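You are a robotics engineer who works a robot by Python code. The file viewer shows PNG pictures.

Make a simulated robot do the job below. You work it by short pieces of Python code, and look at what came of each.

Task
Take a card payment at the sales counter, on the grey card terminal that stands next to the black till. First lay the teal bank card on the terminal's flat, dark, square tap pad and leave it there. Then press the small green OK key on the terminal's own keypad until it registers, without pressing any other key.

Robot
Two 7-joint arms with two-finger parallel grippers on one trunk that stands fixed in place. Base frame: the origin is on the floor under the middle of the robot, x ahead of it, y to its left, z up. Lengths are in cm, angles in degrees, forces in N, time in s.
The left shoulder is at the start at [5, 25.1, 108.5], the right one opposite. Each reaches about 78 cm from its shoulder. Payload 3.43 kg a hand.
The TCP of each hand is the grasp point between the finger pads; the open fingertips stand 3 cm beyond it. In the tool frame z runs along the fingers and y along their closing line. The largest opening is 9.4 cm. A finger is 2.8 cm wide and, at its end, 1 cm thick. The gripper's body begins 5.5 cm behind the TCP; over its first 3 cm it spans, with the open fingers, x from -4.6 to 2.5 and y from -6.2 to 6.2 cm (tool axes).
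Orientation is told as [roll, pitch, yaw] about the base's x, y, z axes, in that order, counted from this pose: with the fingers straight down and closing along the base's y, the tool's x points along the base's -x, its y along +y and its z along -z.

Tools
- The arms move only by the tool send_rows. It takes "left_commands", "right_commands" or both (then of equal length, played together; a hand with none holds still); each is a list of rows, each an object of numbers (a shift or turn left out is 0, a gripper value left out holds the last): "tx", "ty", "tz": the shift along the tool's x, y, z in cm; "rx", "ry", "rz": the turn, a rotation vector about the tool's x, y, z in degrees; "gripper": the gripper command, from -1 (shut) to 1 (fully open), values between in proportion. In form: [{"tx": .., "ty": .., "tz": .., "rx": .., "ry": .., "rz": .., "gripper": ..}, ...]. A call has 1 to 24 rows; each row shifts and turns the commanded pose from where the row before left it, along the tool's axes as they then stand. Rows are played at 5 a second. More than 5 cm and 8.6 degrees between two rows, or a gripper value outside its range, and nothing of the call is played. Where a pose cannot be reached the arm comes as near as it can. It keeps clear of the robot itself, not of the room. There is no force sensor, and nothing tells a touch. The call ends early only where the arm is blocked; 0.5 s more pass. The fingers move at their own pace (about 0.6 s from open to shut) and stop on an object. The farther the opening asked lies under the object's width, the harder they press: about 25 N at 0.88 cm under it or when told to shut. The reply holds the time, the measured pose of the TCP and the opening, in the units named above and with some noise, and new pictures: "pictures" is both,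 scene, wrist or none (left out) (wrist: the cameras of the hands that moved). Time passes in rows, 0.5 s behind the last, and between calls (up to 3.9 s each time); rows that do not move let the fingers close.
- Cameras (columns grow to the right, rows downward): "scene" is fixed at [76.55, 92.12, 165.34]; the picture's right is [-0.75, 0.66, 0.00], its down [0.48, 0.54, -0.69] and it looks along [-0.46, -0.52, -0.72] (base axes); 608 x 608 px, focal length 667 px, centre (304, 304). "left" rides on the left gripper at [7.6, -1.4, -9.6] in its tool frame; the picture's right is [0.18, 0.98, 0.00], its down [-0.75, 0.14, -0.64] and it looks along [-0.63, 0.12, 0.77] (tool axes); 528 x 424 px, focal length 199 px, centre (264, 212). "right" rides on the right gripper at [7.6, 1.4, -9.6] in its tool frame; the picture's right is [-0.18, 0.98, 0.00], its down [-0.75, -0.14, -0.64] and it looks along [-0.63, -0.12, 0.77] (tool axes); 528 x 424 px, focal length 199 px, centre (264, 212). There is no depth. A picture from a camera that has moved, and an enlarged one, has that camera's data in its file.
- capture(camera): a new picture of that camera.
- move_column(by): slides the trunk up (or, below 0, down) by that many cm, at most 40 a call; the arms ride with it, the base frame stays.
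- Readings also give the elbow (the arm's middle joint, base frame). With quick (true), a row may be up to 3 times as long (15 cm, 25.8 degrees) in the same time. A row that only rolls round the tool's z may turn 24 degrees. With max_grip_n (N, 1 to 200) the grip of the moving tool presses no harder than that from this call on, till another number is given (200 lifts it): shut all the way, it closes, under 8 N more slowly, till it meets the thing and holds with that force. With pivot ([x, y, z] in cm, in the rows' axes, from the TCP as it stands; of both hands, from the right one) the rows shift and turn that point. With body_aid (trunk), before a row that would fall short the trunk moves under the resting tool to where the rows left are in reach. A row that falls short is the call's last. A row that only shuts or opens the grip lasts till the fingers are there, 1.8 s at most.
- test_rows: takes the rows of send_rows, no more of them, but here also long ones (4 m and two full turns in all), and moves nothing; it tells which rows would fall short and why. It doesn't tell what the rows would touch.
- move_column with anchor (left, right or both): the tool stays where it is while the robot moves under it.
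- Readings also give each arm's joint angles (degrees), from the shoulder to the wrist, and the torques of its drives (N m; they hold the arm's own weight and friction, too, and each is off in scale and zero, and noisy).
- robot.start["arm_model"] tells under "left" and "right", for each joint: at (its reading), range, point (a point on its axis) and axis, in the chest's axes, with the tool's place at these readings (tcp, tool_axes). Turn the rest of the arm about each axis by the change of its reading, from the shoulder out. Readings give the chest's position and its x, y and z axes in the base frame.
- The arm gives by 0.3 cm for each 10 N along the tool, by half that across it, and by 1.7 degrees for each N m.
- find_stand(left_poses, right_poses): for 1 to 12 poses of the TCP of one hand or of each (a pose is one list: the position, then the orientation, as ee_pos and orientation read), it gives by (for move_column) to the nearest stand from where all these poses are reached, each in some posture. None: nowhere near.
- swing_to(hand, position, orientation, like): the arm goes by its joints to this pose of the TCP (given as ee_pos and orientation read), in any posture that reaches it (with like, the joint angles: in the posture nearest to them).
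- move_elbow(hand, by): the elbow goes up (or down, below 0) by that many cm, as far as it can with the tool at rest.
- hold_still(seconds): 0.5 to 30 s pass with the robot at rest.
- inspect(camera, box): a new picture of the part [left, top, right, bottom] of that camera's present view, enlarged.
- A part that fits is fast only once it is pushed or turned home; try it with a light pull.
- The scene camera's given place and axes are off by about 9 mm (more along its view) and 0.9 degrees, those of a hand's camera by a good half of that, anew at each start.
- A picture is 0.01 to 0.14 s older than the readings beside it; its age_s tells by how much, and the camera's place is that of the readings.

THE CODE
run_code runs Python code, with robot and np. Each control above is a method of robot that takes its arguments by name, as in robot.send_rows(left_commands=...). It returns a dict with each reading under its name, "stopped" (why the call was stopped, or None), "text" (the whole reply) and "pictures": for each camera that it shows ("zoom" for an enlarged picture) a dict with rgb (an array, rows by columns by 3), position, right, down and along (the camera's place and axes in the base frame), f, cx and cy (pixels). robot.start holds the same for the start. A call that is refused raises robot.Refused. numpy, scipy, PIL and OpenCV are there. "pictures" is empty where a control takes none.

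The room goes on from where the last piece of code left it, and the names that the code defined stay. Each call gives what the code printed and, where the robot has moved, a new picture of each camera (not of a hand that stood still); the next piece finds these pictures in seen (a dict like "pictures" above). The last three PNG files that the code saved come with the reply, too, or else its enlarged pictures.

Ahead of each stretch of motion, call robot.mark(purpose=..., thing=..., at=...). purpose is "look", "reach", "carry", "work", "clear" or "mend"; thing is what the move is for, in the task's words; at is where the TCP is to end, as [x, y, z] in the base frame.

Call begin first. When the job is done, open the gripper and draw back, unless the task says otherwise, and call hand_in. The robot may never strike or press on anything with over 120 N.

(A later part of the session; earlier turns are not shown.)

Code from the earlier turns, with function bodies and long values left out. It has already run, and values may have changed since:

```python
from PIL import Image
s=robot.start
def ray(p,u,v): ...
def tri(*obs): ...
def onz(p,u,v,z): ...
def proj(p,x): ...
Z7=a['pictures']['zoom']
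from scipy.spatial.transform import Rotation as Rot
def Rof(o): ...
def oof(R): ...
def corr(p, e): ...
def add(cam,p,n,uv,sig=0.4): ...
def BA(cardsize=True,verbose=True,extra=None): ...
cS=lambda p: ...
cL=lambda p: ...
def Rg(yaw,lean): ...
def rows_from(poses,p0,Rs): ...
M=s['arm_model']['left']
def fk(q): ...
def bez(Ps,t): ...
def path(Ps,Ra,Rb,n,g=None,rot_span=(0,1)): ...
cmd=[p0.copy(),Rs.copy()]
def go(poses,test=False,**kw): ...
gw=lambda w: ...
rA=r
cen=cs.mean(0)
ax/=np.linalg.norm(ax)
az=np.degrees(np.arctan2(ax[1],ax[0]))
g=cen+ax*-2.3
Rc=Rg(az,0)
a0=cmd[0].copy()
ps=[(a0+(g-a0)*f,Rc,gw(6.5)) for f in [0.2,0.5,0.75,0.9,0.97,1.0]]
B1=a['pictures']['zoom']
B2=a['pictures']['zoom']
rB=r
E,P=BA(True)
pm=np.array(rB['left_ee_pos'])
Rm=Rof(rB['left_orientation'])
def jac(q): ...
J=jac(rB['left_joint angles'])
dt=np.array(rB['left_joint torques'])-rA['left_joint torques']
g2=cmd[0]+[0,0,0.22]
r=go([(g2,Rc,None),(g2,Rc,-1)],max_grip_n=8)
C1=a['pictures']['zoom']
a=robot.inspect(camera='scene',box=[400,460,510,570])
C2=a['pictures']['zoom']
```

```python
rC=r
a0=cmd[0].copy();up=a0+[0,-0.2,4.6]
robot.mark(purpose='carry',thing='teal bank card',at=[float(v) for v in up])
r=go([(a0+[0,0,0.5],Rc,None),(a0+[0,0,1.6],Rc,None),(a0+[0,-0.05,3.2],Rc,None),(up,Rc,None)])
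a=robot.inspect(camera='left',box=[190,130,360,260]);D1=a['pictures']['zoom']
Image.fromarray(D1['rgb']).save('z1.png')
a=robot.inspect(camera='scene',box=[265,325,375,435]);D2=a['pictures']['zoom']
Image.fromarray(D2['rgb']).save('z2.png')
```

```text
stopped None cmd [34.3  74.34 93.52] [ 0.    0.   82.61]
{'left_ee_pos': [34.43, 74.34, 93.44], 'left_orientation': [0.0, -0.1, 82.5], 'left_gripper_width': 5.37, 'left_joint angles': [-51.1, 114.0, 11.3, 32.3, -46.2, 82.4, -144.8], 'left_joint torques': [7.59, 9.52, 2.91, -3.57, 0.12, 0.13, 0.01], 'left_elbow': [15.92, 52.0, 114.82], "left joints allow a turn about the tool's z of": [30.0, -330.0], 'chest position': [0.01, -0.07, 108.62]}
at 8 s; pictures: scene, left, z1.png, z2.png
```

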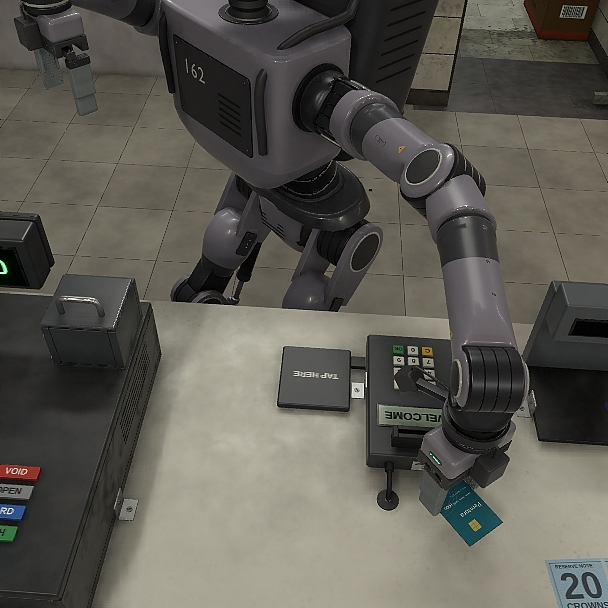

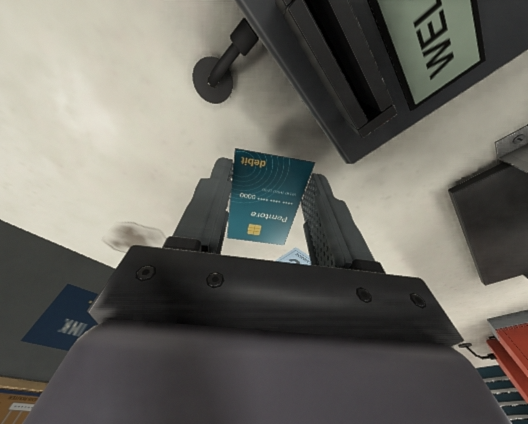

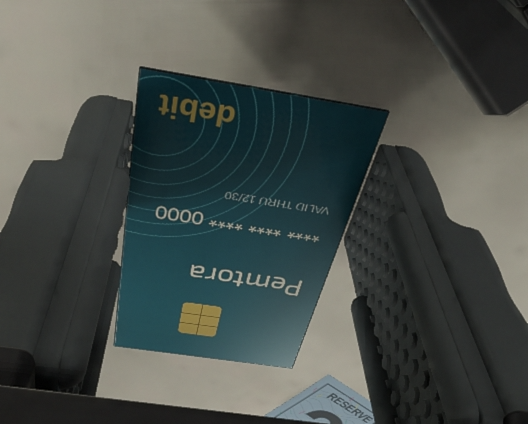

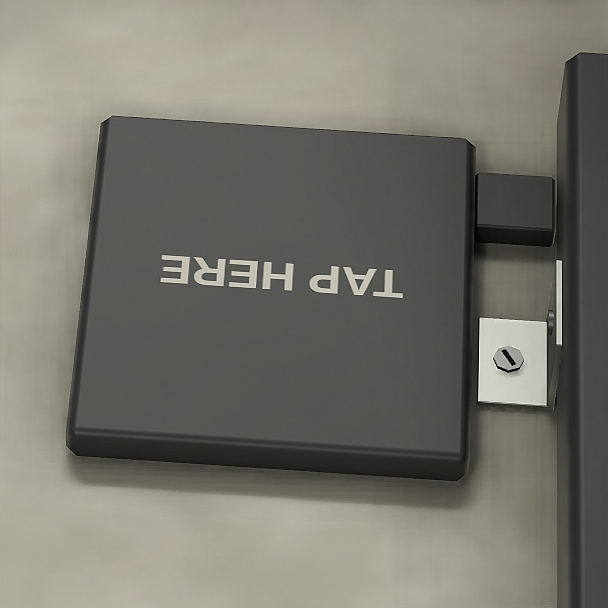

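```python
rD=r
pm=np.array(rD['left_ee_pos']);Rm=Rof(rD['left_orientation'])
ct=np.array([Rm.T@(onz(cL(D1),*uv,pm[2]-3.1)-pm) for uv in [(389,111),(139.5,69),(114,346),(293,368)]])
print(ct,ct.mean(0),[np.linalg.norm(ct[i]-ct[(i+1)%4]).round(2) for i in range(4)])
pc=np.array([onz(cS(D2),*uv,86.9) for uv in [(102,115),(475,139),(467,455),(68,430)]]);print(pc,pc.mean(0),onz(cS(D2),281,276,86.9))
d=pc[2]+pc[3]-pc[0]-pc[1];paz=np.degrees(np.arctan2(d[1],d[0]));print(paz)
Rp=Rg(44.5,0);coff=ct.mean(0)*[1,1,0]
tp=pc.mean(0)-Rp@coff;tp[2]=93.6
a0=cmd[0].copy()
ps=path([a0,(34.6,73,103),(35,53,103),tp],Rc,Rp,15,rot_span=(0.1,0.95))
for q in ps: print(q[0],oof(q[1])[2].round(1))
t=go(ps,test=True);print(t)
```

```text
[[ 2.04  2.7   3.1 ]
 [ 2.01 -2.66  3.1 ]
 [-6.48 -2.65  3.11]
 [-6.5   2.75  3.11]] [-2.23  0.04  3.1 ] [np.float64(5.36), np.float64(8.49), np.float64(5.39), np.float64(8.55)]
[[32.65 41.21 86.9 ]
 [25.39 48.49 86.9 ]
 [32.92 55.91 86.9 ]
 [40.15 48.71 86.9 ]] [32.78 48.58 86.9 ] [32.66 48.56 86.9 ]
44.779143246449834
[34.33 74.14 94.45] 82.6
[34.38 73.56 95.83] 82.6
[34.43 72.38 97.36] 81.1
[34.47 70.53 98.75] 78.0
[34.48 68.15 99.79] 74.5
[ 34.42  65.41 100.42] 70.7
[ 34.29  62.49 100.64] 66.7
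[ 34.08  59.53 100.46] 62.7
[33.79 56.67 99.92] 58.7
[33.41 54.02 99.06] 54.9
[32.95 51.71 97.94] 51.3
[32.45 49.84 96.68] 48.2
[31.95 48.44 95.43] 45.6
[31.51 47.51 94.35] 44.5
[31.21 46.99 93.6 ] 44.5
every row is in reach
at 8 s; pictures: scene
```

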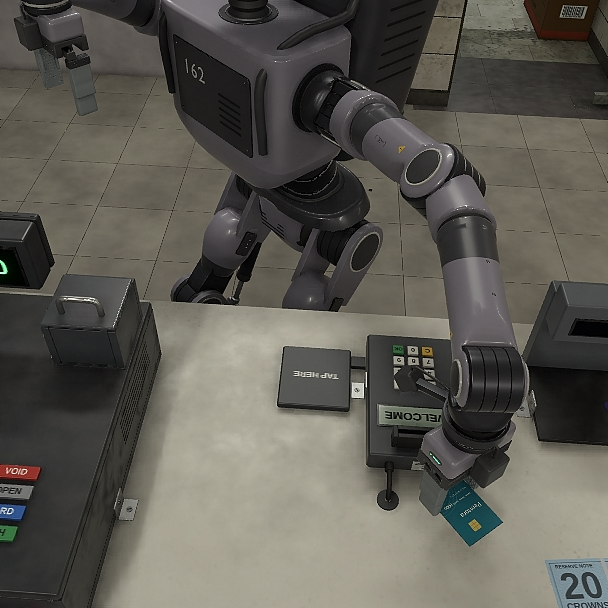

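```python
robot.mark(purpose='carry',thing='teal bank card',at=[float(v) for v in tp])
r=go(ps);rE=r
a=robot.inspect(camera='left',box=[180,90,370,260]);F1=a['pictures']['zoom']
Image.fromarray(F1['rgb']).save('z1.png')
a=robot.inspect(camera='left',box=[350,60,528,240]);F2=a['pictures']['zoom']
Image.fromarray(F2['rgb']).save('z2.png')
a=robot.inspect(camera='scene',box=[265,325,375,435]);F3=a['pictures']['zoom']
Image.fromarray(F3['rgb']).save('z3.png')
```

```text
stopped None cmd [31.21 46.99 93.6 ] [ 0.   0.  44.5]
{'left_ee_pos': [31.15, 47.07, 93.53], 'left_orientation': [0.1, -0.1, 44.5], 'left_gripper_width': 5.37, 'left_joint angles': [13.3, 115.3, -22.9, 116.2, -70.9, 72.6, -120.1], 'left_joint torques': [5.28, 9.75, 5.49, -1.47, 0.08, 0.01, 0.03], 'left_elbow': [3.98, 52.57, 120.61], "left joints allow a turn about the tool's z of": [50.0, -310.0], 'chest position': [0.01, -0.07, 108.58]}
at 12 s; pictures: scene, left, z1.png, z2.png, z3.png
```

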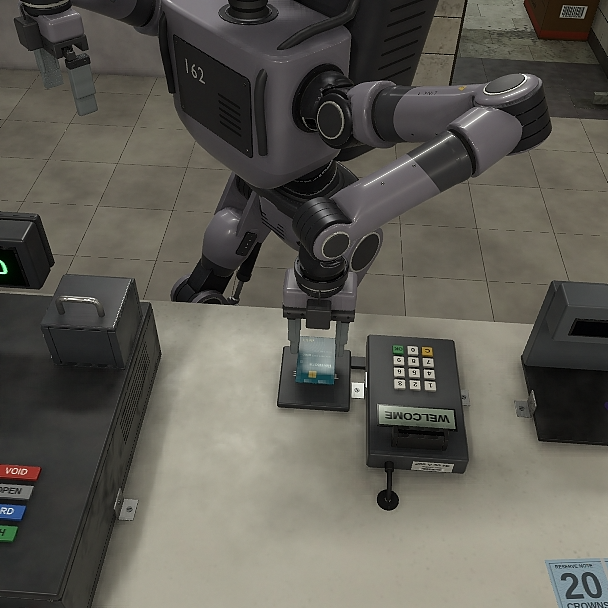

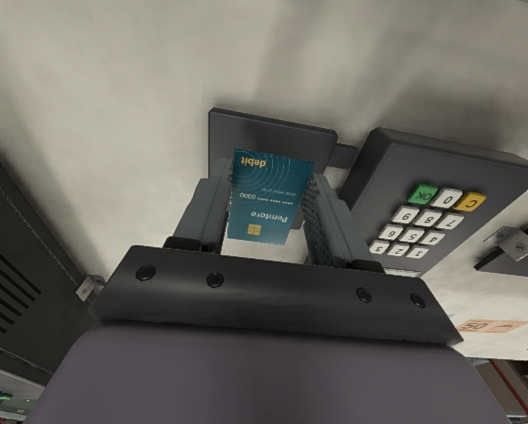

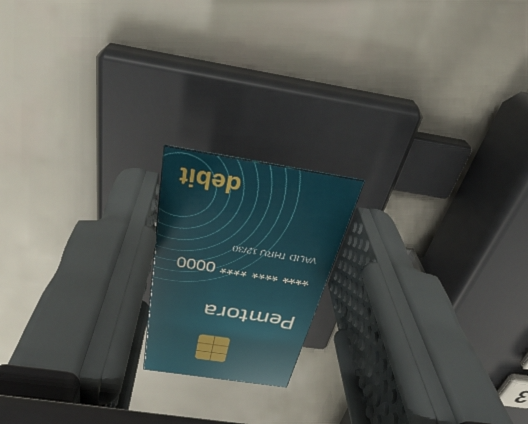

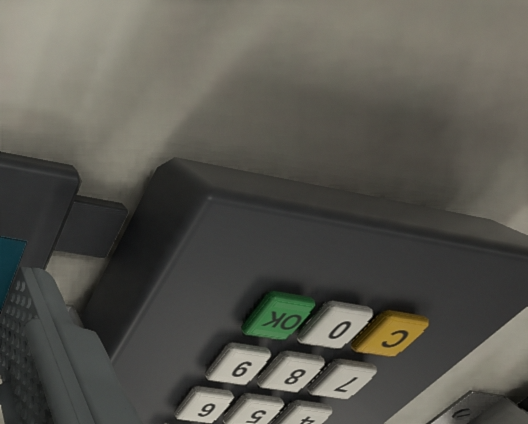

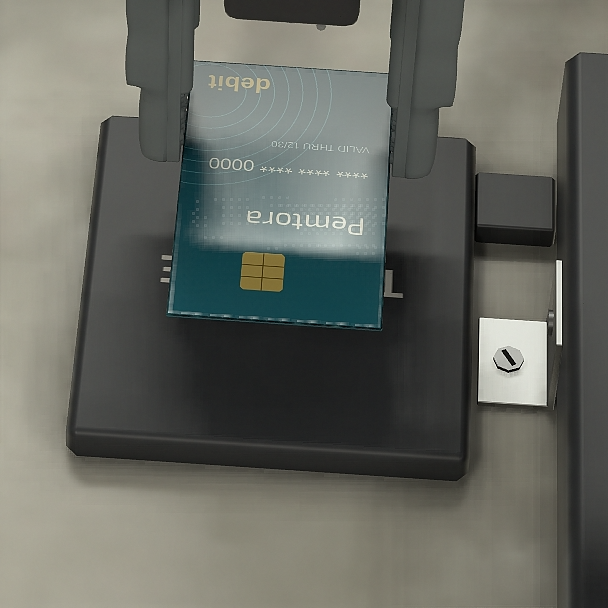

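```python
a=robot.inspect(camera='left',box=[375,175,495,271]);F4=a['pictures']['zoom']
Image.fromarray(F4['rgb']).save('z1.png')
pm=np.array(rE['left_ee_pos']);Rm=Rof(rE['left_orientation'])
for t,uv in [(ct[2],(167,314)),(ct[3],(382,328))]:
    X=pm+Rm@t;print(proj(cS(F3),X),uv)
for n,a_,b_ in [('NR',(105,118),(103,58)),('NL',(472,141),(418,112)),('FL',(464,453),(325,348))]: print(n,*tri((cS(D2),*a_),(cL(F1),*b_)))
for n,a_,b_ in [('OK',(295,133),(281,320)),('0',(375,137),(339,330)),('C',(455,143),(394,338)),('9',(298,194),(241,369)),('8',(379,199),(295,377))]: print(n,*tri((cS(Z7),*a_),(cL(F2),*b_)))
```

```text
[171.1  318.32] (167, 314)
[386.   334.12] (382, 328)
NR [32.58 41.43 86.88] [0.12, 0.12]
NL [25.47 48.41 86.77] [0.05, 0.05]
FL [32.93 55.83 86.92] [0.02, 0.02]
OK [22.23 54.76 90.36] [0.01, 0.01]
0 [20.75 56.25 90.41] [0.01, 0.01]
C [19.26 57.74 90.37] [0.01, 0.01]
9 [23.72 56.24 90.4 ] [0.01, 0.01]
8 [22.23 57.73 90.41] [0.0, 0.0]
at 12 s; pictures: z1.png
```

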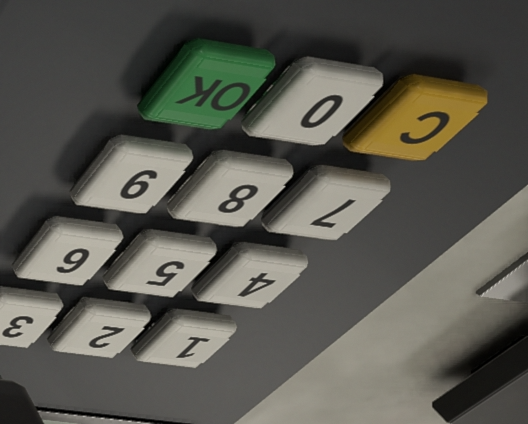

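```python
a0=cmd[0].copy();pl=np.array([31.19,47.03,90.33])
robot.mark(purpose='carry',thing='teal bank card',at=[float(v) for v in pl])
r=go([(a0+(pl-a0)*f,Rp,None) for f in [0.25,0.6,0.83,0.95,1.0]]);rF=r
a=robot.inspect(camera='left',box=[180,100,370,270]);G1=a['pictures']['zoom']
Image.fromarray(G1['rgb']).save('z1.png')
a=robot.inspect(camera='scene',box=[265,325,375,435]);G2=a['pictures']['zoom']
Image.fromarray(G2['rgb']).save('z2.png')
a=robot.inspect(camera='scene',box=[360,385,475,460]);G3=a['pictures']['zoom']
Image.fromarray(G3['rgb']).save('z3.png')
```

```text
stopped None cmd [31.19 47.03 90.33] [ 0.   0.  44.5]
{'left_ee_pos': [31.26, 47.13, 90.3], 'left_orientation': [0.1, -0.1, 44.5], 'left_gripper_width': 5.37, 'left_joint angles': [10.7, 112.5, -25.0, 116.8, -75.3, 69.0, -118.4], 'left_joint torques': [5.18, 9.53, 5.24, -0.95, -0.06, -0.06, 0.06], 'left_elbow': [4.78, 52.96, 119.3], "left joints allow a turn about the tool's z of": [50.0, -320.0], 'chest position': [0.01, -0.07, 108.58]}
at 13 s; pictures: scene, left, z1.png, z2.png, z3.png
```

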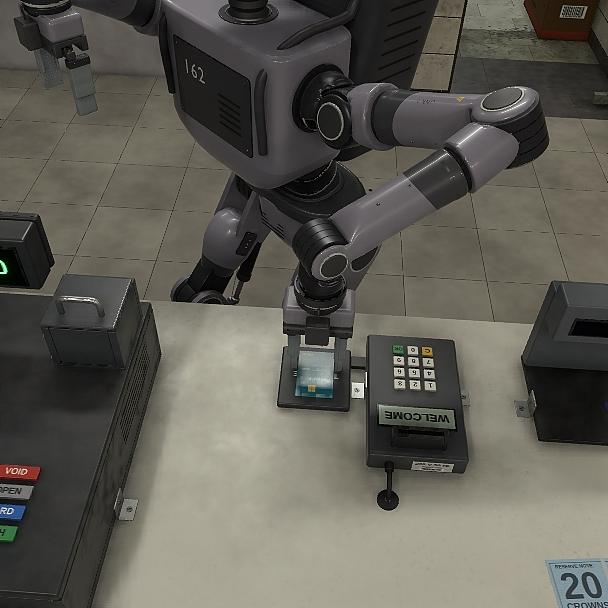

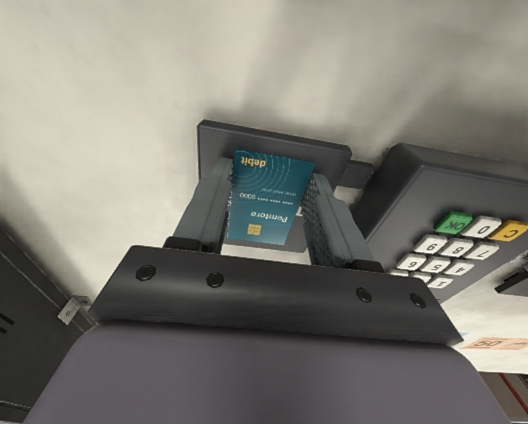

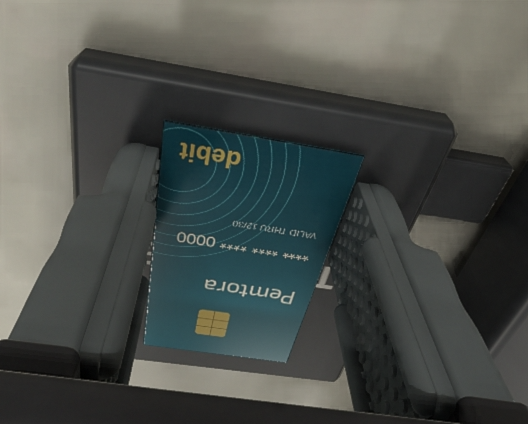

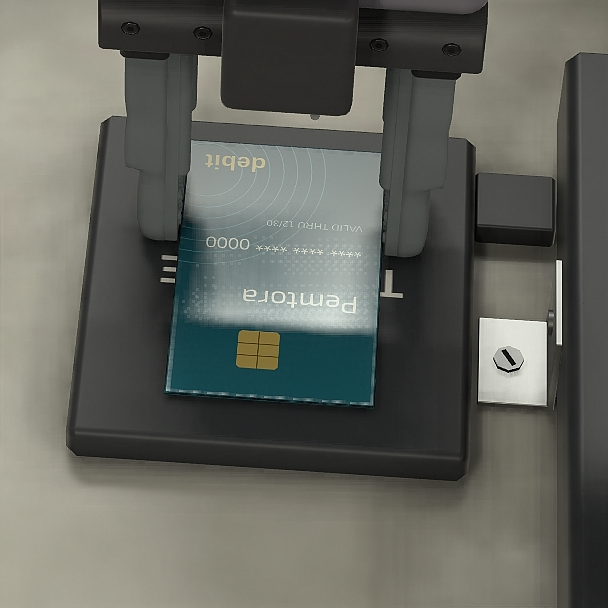

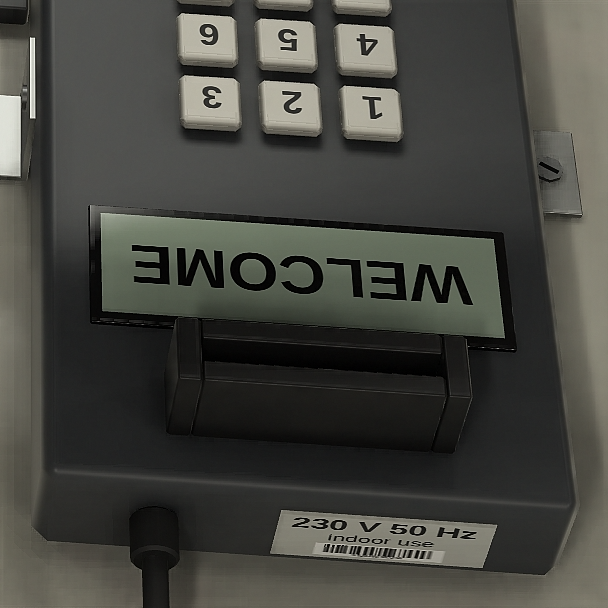

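```python
pl2=cmd[0]+[0,0,-0.15]
u=np.array([0.709,0.705,0]);v=np.array([-0.705,0.709,0]);OKc=np.array([22.23,54.76,90.38])
pk=OKc-0.85*u-0.35*v;pk[2]=96.0
robot.mark(purpose='clear',thing='teal bank card',at=[float(x) for x in pl2])
r=go([(pl2,Rp,None),(pl2,Rp,gw(6.6))])
print(r['left_gripper_width'])
if r['left_gripper_width']>6.1:
    ps=path([pl2,pl2+[0,0,10],pk+[1,-0.7,4],pk],Rp,Rp,11)
    ps=[(q[0],q[1],(-1 if q[0][2]>94.5 or i>5 else None)) for i,q in enumerate(ps)]
    for q in ps: print(q[0],q[2])
    t=go(ps,test=True);print(t)
    if 'every row is in reach' in t:
        robot.mark(purpose='reach',thing='green OK key',at=[float(x) for x in pk])
        r=go(ps);rG=r
        a=robot.inspect(camera='left',box=[210,110,360,230]);H1=a['pictures']['zoom']
        Image.fromarray(H1['rgb']).save('z1.png')
        a=robot.inspect(camera='scene',box=[270,290,470,490]);H2=a['pictures']['zoom']
        Image.fromarray(H2['rgb']).save('z2.png')
        a=robot.inspect(camera='scene',box=[350,295,452,397]);H3=a['pictures']['zoom']
        Image.fromarray(H3['rgb']).save('z3.png')
```

```text
stopped None cmd [31.19 47.03 90.18] [ 0.   0.  44.5]
{'left_ee_pos': [31.21, 46.93, 90.18], 'left_orientation': [0.2, -0.1, 44.4], 'left_gripper_width': 6.57, 'left_joint angles': [10.7, 112.4, -25.1, 116.7, -75.4, 68.8, -118.5], 'left_joint torques': [5.19, 9.02, 5.22, -1.01, 0.14, -0.04, 0.02], 'left_elbow': [4.74, 53.19, 119.15], "left joints allow a turn about the tool's z of": [50.0, -320.0], 'chest position': [0.0, -0.08, 108.59]}
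6.57
[31.17 47.04 90.96] None
[31.06 47.13 92.23] None
[30.73 47.37 93.86] None
[30.03 47.9  95.61] -1
[28.86 48.76 97.16] -1
[27.32 49.9  98.19] -1
[25.64 51.14 98.56] -1
[24.09 52.3  98.32] -1
[22.87 53.19 97.61] -1
[22.14 53.72 96.7 ] -1
[21.87 53.91 96.  ] -1
every row is in reach
stopped None cmd [21.87 53.91 96.  ] [ 0.   0.  44.5]
{'left_ee_pos': [21.94, 53.78, 96.0], 'left_orientation': [0.2, 0.1, 44.4], 'left_gripper_width': 3.57, 'left_joint angles': [37.6, 130.4, -52.3, 116.9, -64.3, 71.2, -142.4], 'left_joint torques': [1.54, 8.12, 4.86, -2.01, 0.13, -0.04, 0.01], 'left_elbow': [-4.83, 48.92, 123.51], "left joints allow a turn about the tool's z of": [30.0, -330.0], 'chest position': [0.07, 0.08, 108.58]}
at 18 s; pictures: scene, left, z1.png, z2.png, z3.png
```

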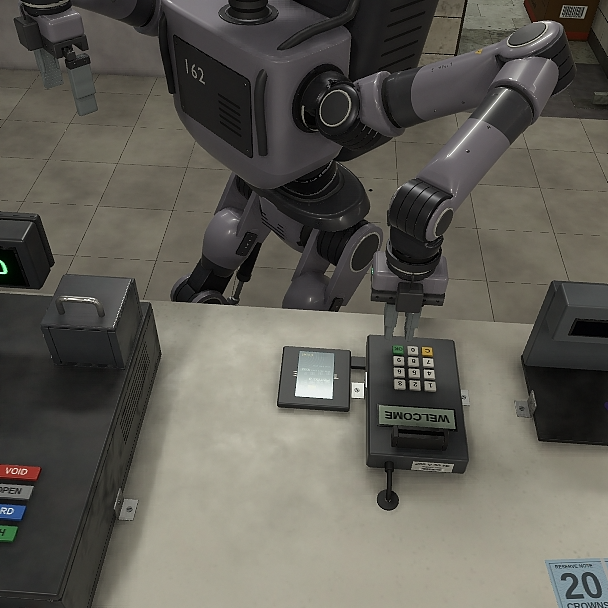

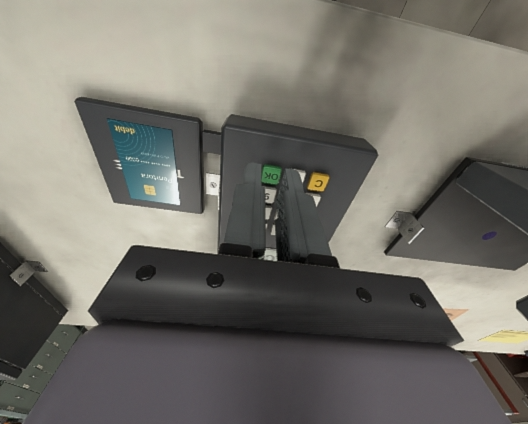

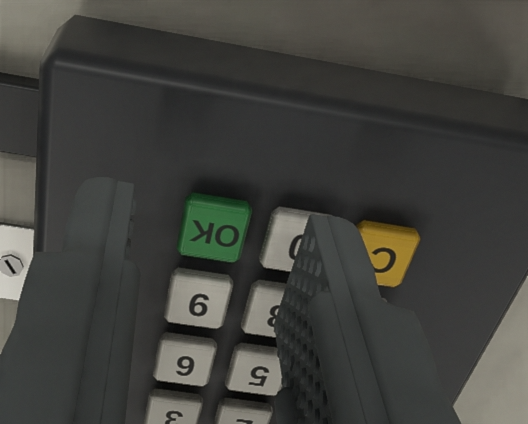

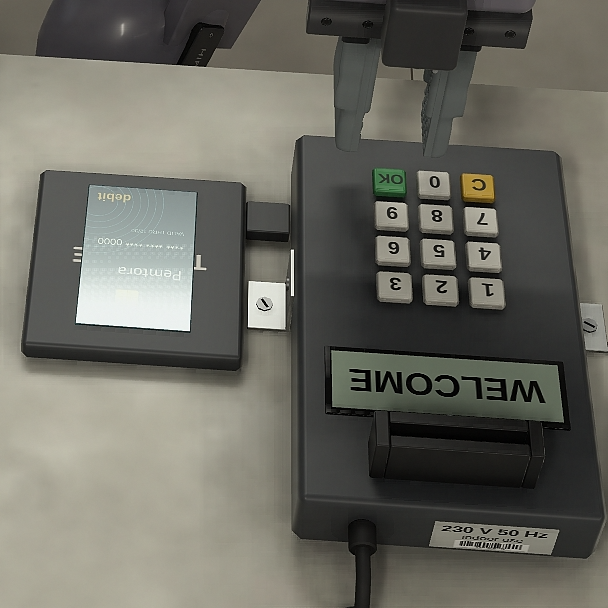

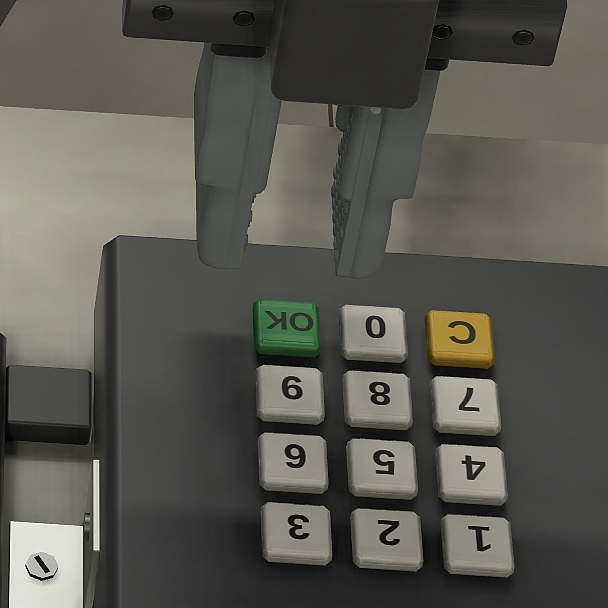

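```python
for n,a_,b_,c_ in [('OK',(295,133),(281,320),(214.5,233)),('9',(298,194),(241,369),(198,303)),('C',(455,143),(394,338),(384,258))]:
    print(n,*tri((cS(Z7),*a_),(cL(F2),*b_),(cL(H1),*c_)),onz(cL(H1),*c_,90.38))
pm=np.array(rG['left_ee_pos']);Rm=Rof(rG['left_orientation'])
print(H1['position'],pm+Rm@[7.6,-1.4,-9.6])
print('OK in tool',Rm.T@(onz(cL(H1),214.5,233,90.38)-pm))
print('tips hand',[Rm.T@(onz(cL(H1),*uv,pm[2]-3)-pm) for uv in [(133,184),(311,214),(277,312)]])
print('tips scene',[Rm.T@(onz(cS(H3),*uv,pm[2]-3)-pm) for uv in [(241,268),(338,276)]])
print('OK scene in tool',Rm.T@(onz(cS(H3),287,321,90.38)-pm))
```

```text
OK [22.28 54.69 90.38] [0.09, 0.03, 0.11] [22.34 54.6  90.38]
9 [23.76 56.16 90.4 ] [0.1, 0.05, 0.13] [23.83 56.05 90.38]
C [19.28 57.69 90.35] [0.06, 0.04, 0.09] [19.32 57.58 90.38]
[ 17.52  47.44 105.71] [ 17.52  47.45 105.61]
OK in tool [-0.87  0.28  5.62]
tips hand [array([ 1.32, -1.8 ,  3.  ]), array([1.32, 1.67, 3.01]), array([-1.06,  1.63,  3.  ])]
tips scene [array([-1.57, -0.98,  2.99]), array([-1.61,  1.33,  3.  ])]
OK scene in tool [-0.87  0.45  5.62]
at 18 s; pictures: none, as the robot has not moved
```

```python
a=robot.inspect(camera='scene',box=[350,295,452,397]);H4=a['pictures']['zoom']
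Image.fromarray(H4['rgb']).save('z1.png')
a=robot.inspect(camera='left',box=[210,110,360,230]);H5=a['pictures']['zoom']
Image.fromarray(H5['rgb']).save('z2.png')
```

```text
at 18 s; pictures: z1.png, z2.png
```

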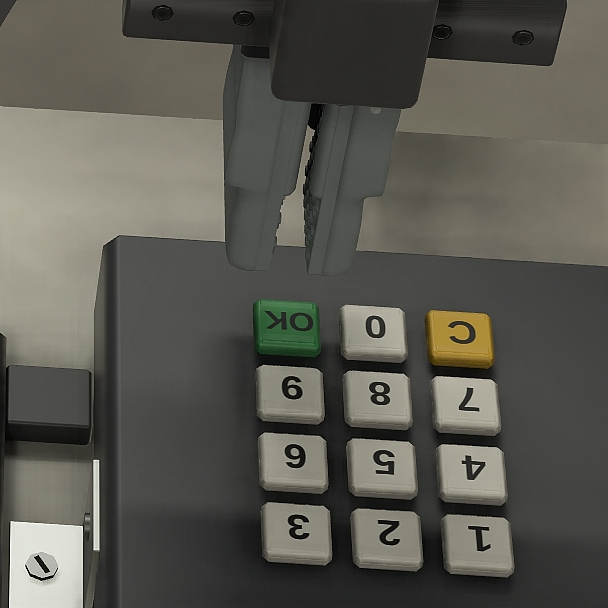

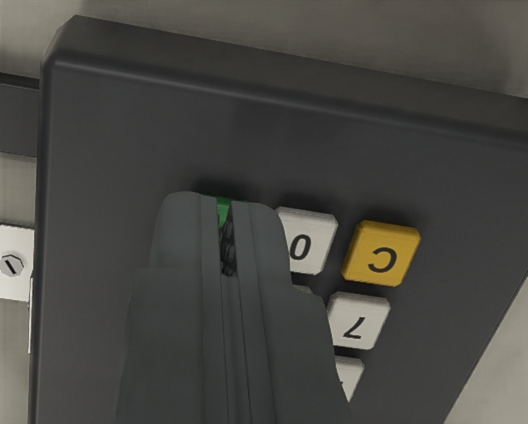

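```python
a0=cmd[0].copy();pr=a0.copy();pr[2]=93.05
robot.mark(purpose='work',thing='green OK key',at=[float(x) for x in pr])
r=go([(np.array([a0[0],a0[1],zz]),Rp,-1) for zz in [95.5,94.7,94.0,93.55,93.25,93.05]],max_grip_n=200);rH=r
a=robot.inspect(camera='scene',box=[350,295,452,397]);I1=a['pictures']['zoom']
Image.fromarray(I1['rgb']).save('z1.png')
a=robot.inspect(camera='left',box=[210,120,360,240]);I2=a['pictures']['zoom']
Image.fromarray(I2['rgb']).save('z2.png')
a=robot.inspect(camera='scene',box=[270,290,470,490]);I3=a['pictures']['zoom']
Image.fromarray(I3['rgb']).save('z3.png')
```

```text
stopped None cmd [21.87 53.91 93.05] [ 0.   0.  44.5]
{'left_ee_pos': [21.91, 53.91, 93.25], 'left_orientation': [0.1, 0.0, 44.4], 'left_gripper_width': 0.06, 'left_joint angles': [37.0, 128.5, -56.1, 117.9, -67.3, 66.8, -141.3], 'left_joint torques': [0.3, 6.84, 4.42, -1.11, 0.05, -0.08, 0.07], 'left_elbow': [-4.23, 49.09, 123.05], "left joints allow a turn about the tool's z of": [30.0, -330.0], 'chest position': [0.06, 0.07, 108.58]}
at 20 s; pictures: scene, left, z1.png, z2.png, z3.png
```

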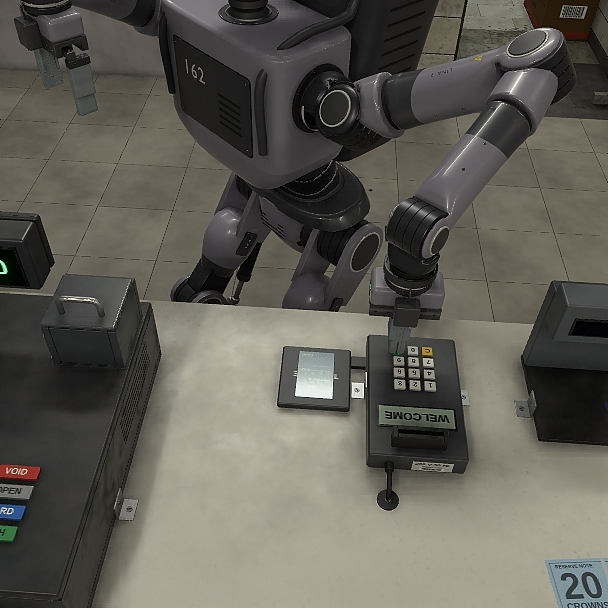

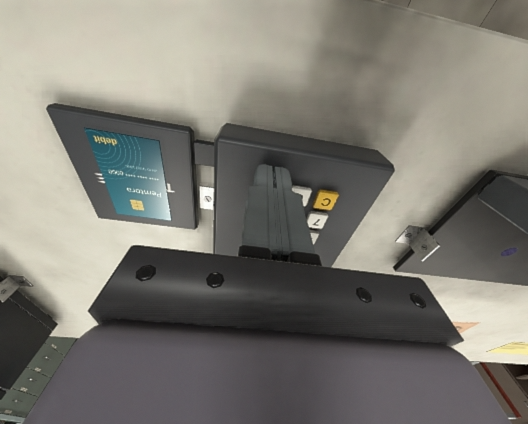

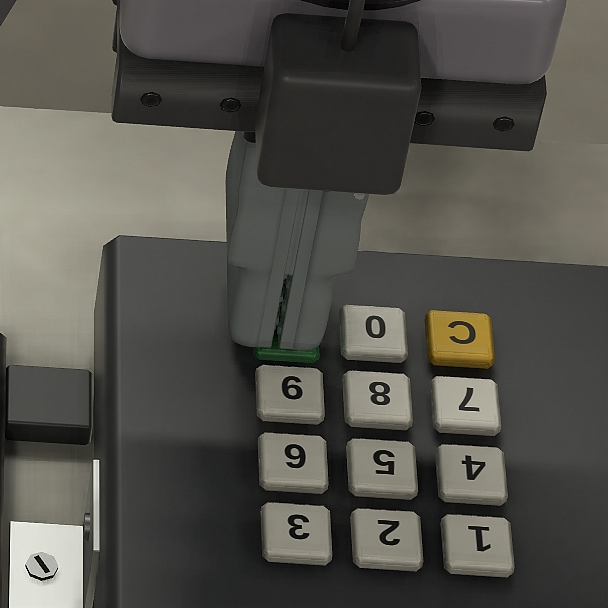

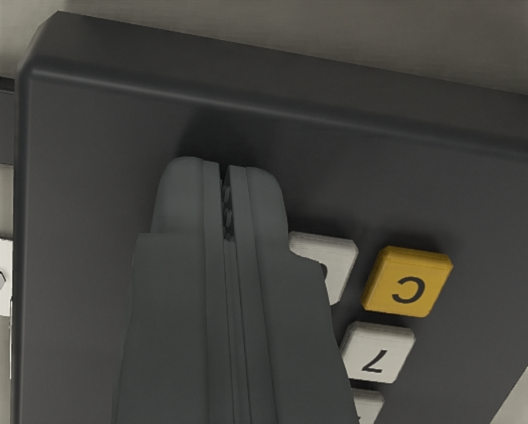

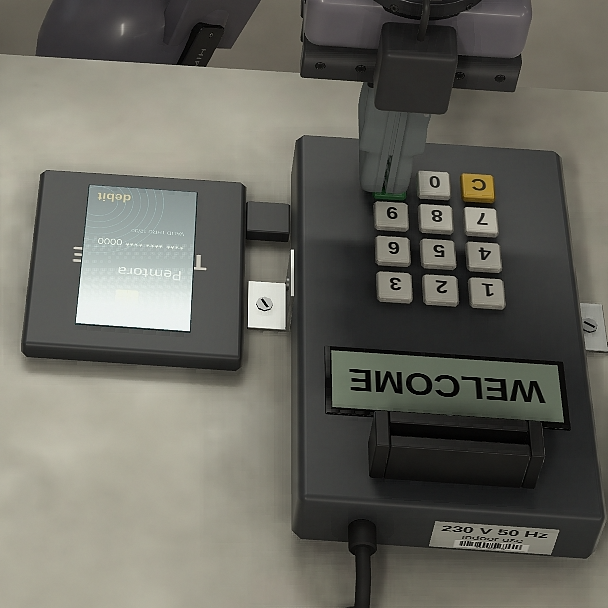

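```python
pr2=cmd[0]+[0,0,-0.25]
robot.mark(purpose='work',thing='green OK key',at=[float(x) for x in pr2])
r=go([(pr2,Rp,None),(pr2,Rp,None)]);rI=r
a=robot.inspect(camera='scene',box=[350,295,452,397]);J1=a['pictures']['zoom']
crop=lambda p:p['rgb'][280:400,220:420]
Image.fromarray(np.vstack([crop(H4),crop(I1),crop(J1)])).resize((600,1080),Image.LANCZOS).save('z1.png')
for p in (H4,I1,J1):
    c=p['rgb'][340:372,272:305].astype(float).mean(1);print((c[:,1]-c[:,0]).round(0))
a=robot.inspect(camera='scene',box=[270,290,470,490]);J3=a['pictures']['zoom']
Image.fromarray(J3['rgb']).save('z3.png')
```

```text
stopped None cmd [21.87 53.91 92.8 ] [ 0.   0.  44.5]
{'left_ee_pos': [21.9, 53.9, 93.23], 'left_orientation': [0.1, -0.4, 44.4], 'left_gripper_width': 0.06, 'left_joint angles': [37.0, 128.6, -56.2, 118.1, -67.6, 66.5, -141.2], 'left_joint torques': [-0.12, 6.04, 2.92, 0.14, 0.39, 0.17, 0.08], 'left_elbow': [-4.23, 49.09, 123.05], "left joints allow a turn about the tool's z of": [30.0, -330.0], 'chest position': [0.05, 0.04, 108.59]}
[41. 42. 42. 43. 43. 42. 39. 37. 36. 34. 32. 31. 29. 27. 23. 16.  8.  4.
  2.  2.  2.  2.  2.  2.  1.  1. -0. -1. -2. -2. -2. -2.]
[ 6.  6.  6.  6.  7.  7.  7.  8. 11. 15. 20. 25. 29. 29. 28. 27. 27. 28.
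 28. 27. 23. 15.  7.  3.  2.  1.  1. -1. -2. -2. -2. -2.]
[ 5.  6.  6.  6.  7.  7.  7.  8. 10. 14. 20. 25. 29. 30. 28. 27. 27. 28.
 28. 27. 23. 15.  7.  3.  2.  1.  0. -1. -2. -2. -3. -3.]
at 20 s; pictures: scene, z1.png, z3.png
```

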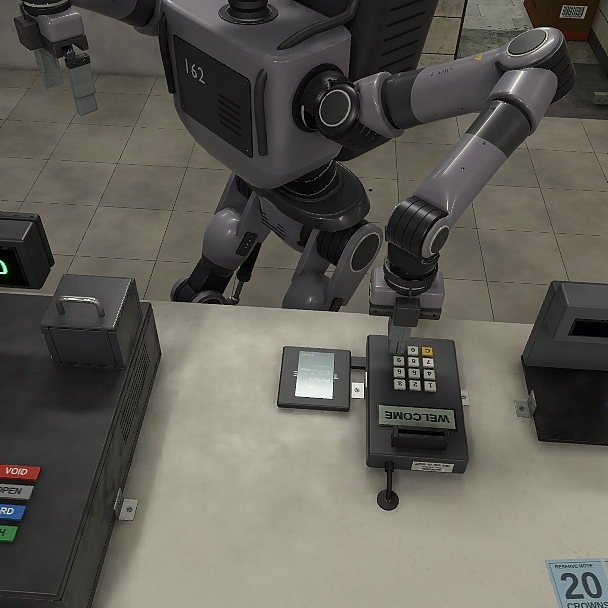

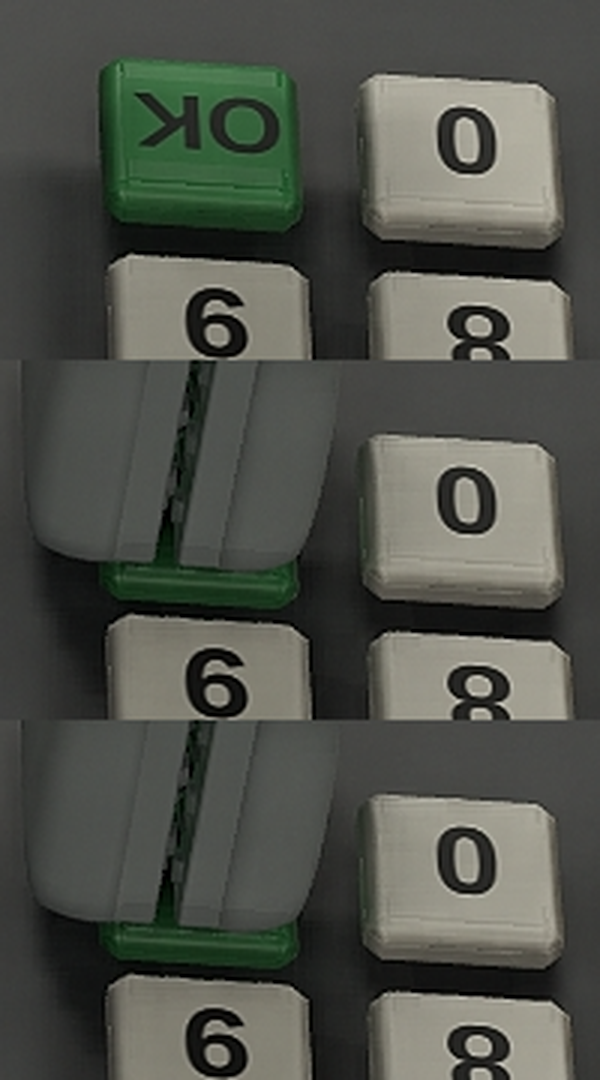

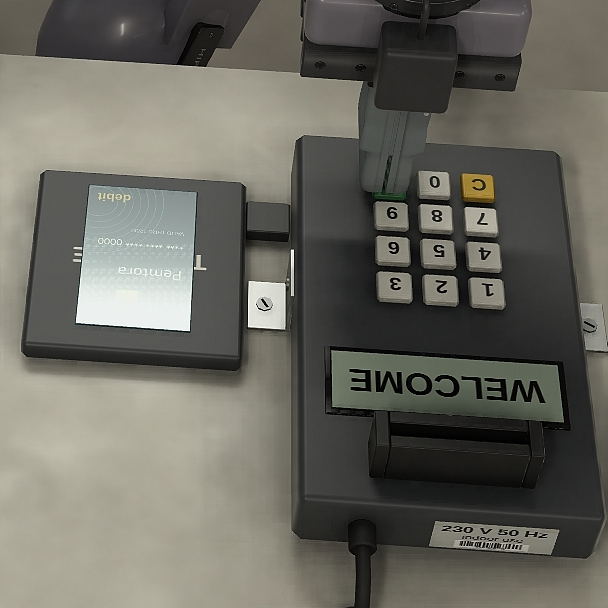

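```python
a0=cmd[0].copy();end=np.array([22.5,47.0,108.0])
ps=path([a0,a0+[0,0,9],end+[0,2,-3],end],Rp,Rp,8)
ps=[(q[0],q[1],(1 if q[0][2]>96 else None)) for q in ps]
t=go(ps,test=True);print(t)
if 'every row is in reach' in t:
    robot.mark(purpose='clear',thing='green OK key',at=[float(x) for x in end])
    r=go(ps)
    a=robot.inspect(camera='scene',box=[270,290,470,490]);K1=a['pictures']['zoom']
    Image.fromarray(K1['rgb']).save('z1.png')
    a=robot.inspect(camera='left',box=[140,120,400,300]);K2=a['pictures']['zoom']
    Image.fromarray(K2['rgb']).save('z2.png')
```

```text
every row is in reach
stopped None cmd [ 22.5  47.  108. ] [ 0.   0.  44.5]
{'left_ee_pos': [22.51, 46.95, 108.11], 'left_orientation': [0.2, 0.2, 44.5], 'left_gripper_width': 9.36, 'left_joint angles': [40.1, 132.6, -26.5, 117.9, -52.4, 92.9, -131.1], 'left_joint torques': [0.39, 6.03, 5.01, -2.54, 0.09, 0.0, 0.1], 'left_elbow': [-6.19, 47.97, 124.6], "left joints allow a turn about the tool's z of": [50.0, -310.0], 'chest position': [0.07, 0.09, 108.63]}
at 22 s; pictures: scene, left, z1.png, z2.png
```

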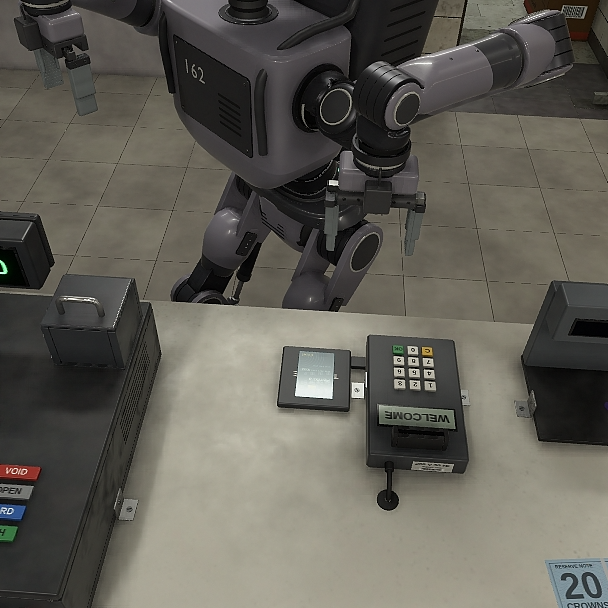

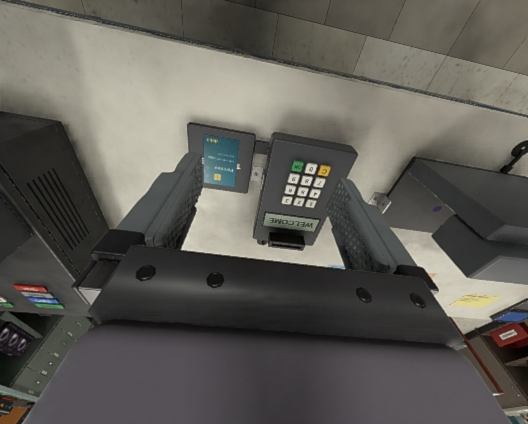

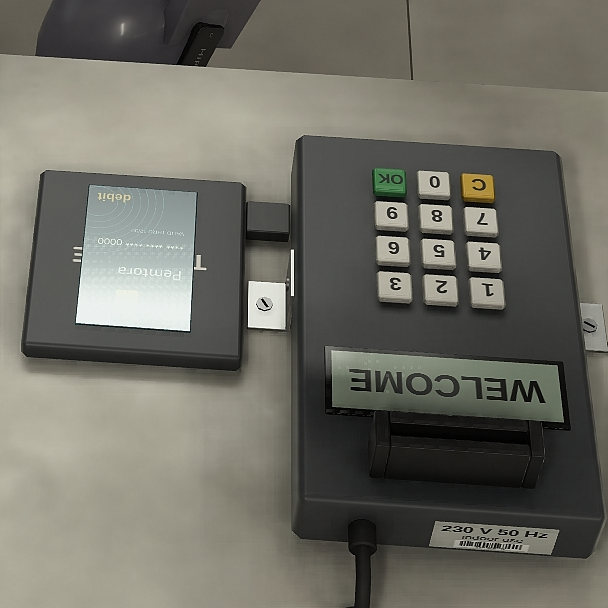

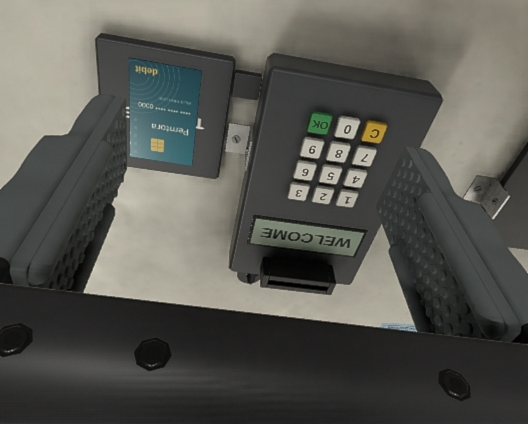

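```python
c=robot.capture(camera='right')['pictures']['right']['rgb']
o=s['pictures']['right']['rgb']
Image.fromarray(np.hstack([o[180:340,400:528],c[180:340,400:528]])).resize((1024,640),Image.LANCZOS).save('z1.png')
c=robot.capture(camera='scene')['pictures']['scene']['rgb'];o=s['pictures']['scene']['rgb']
Image.fromarray(np.clip(np.abs(c.astype(int)-o)*3,0,255).astype(np.uint8)).save('z2.png')
```

```text
at 22 s; pictures: z1.png, z2.png
```

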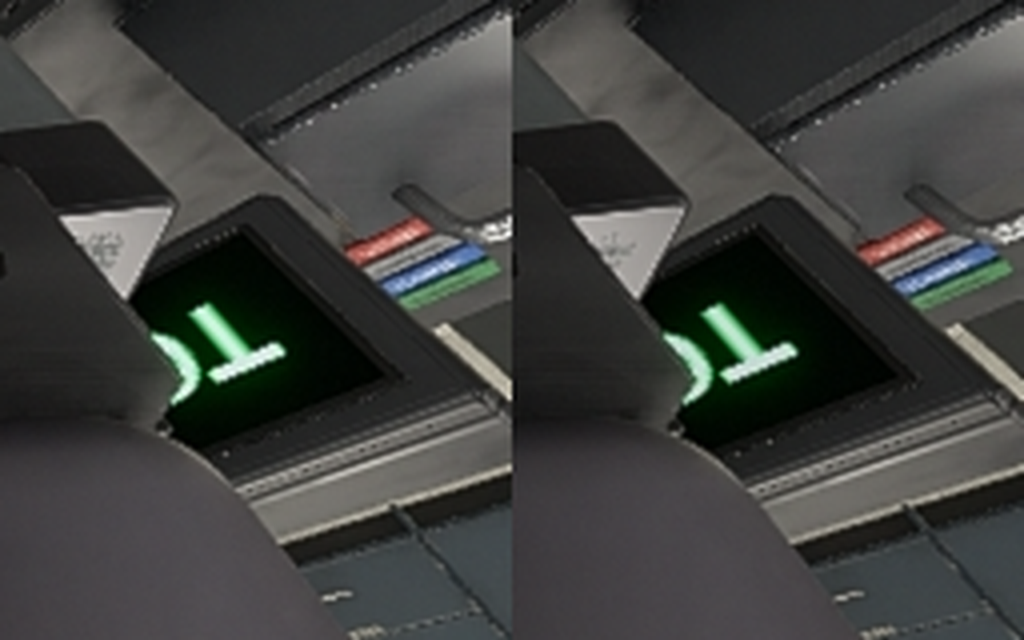

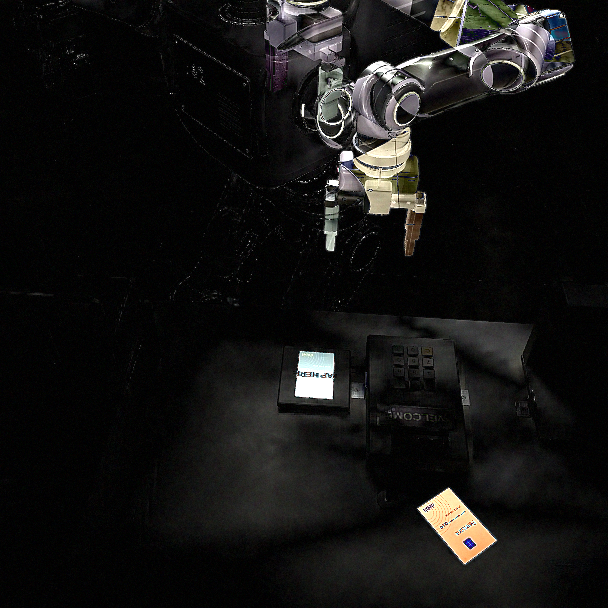

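Request:
hand_in()

```text
Handed in.
```

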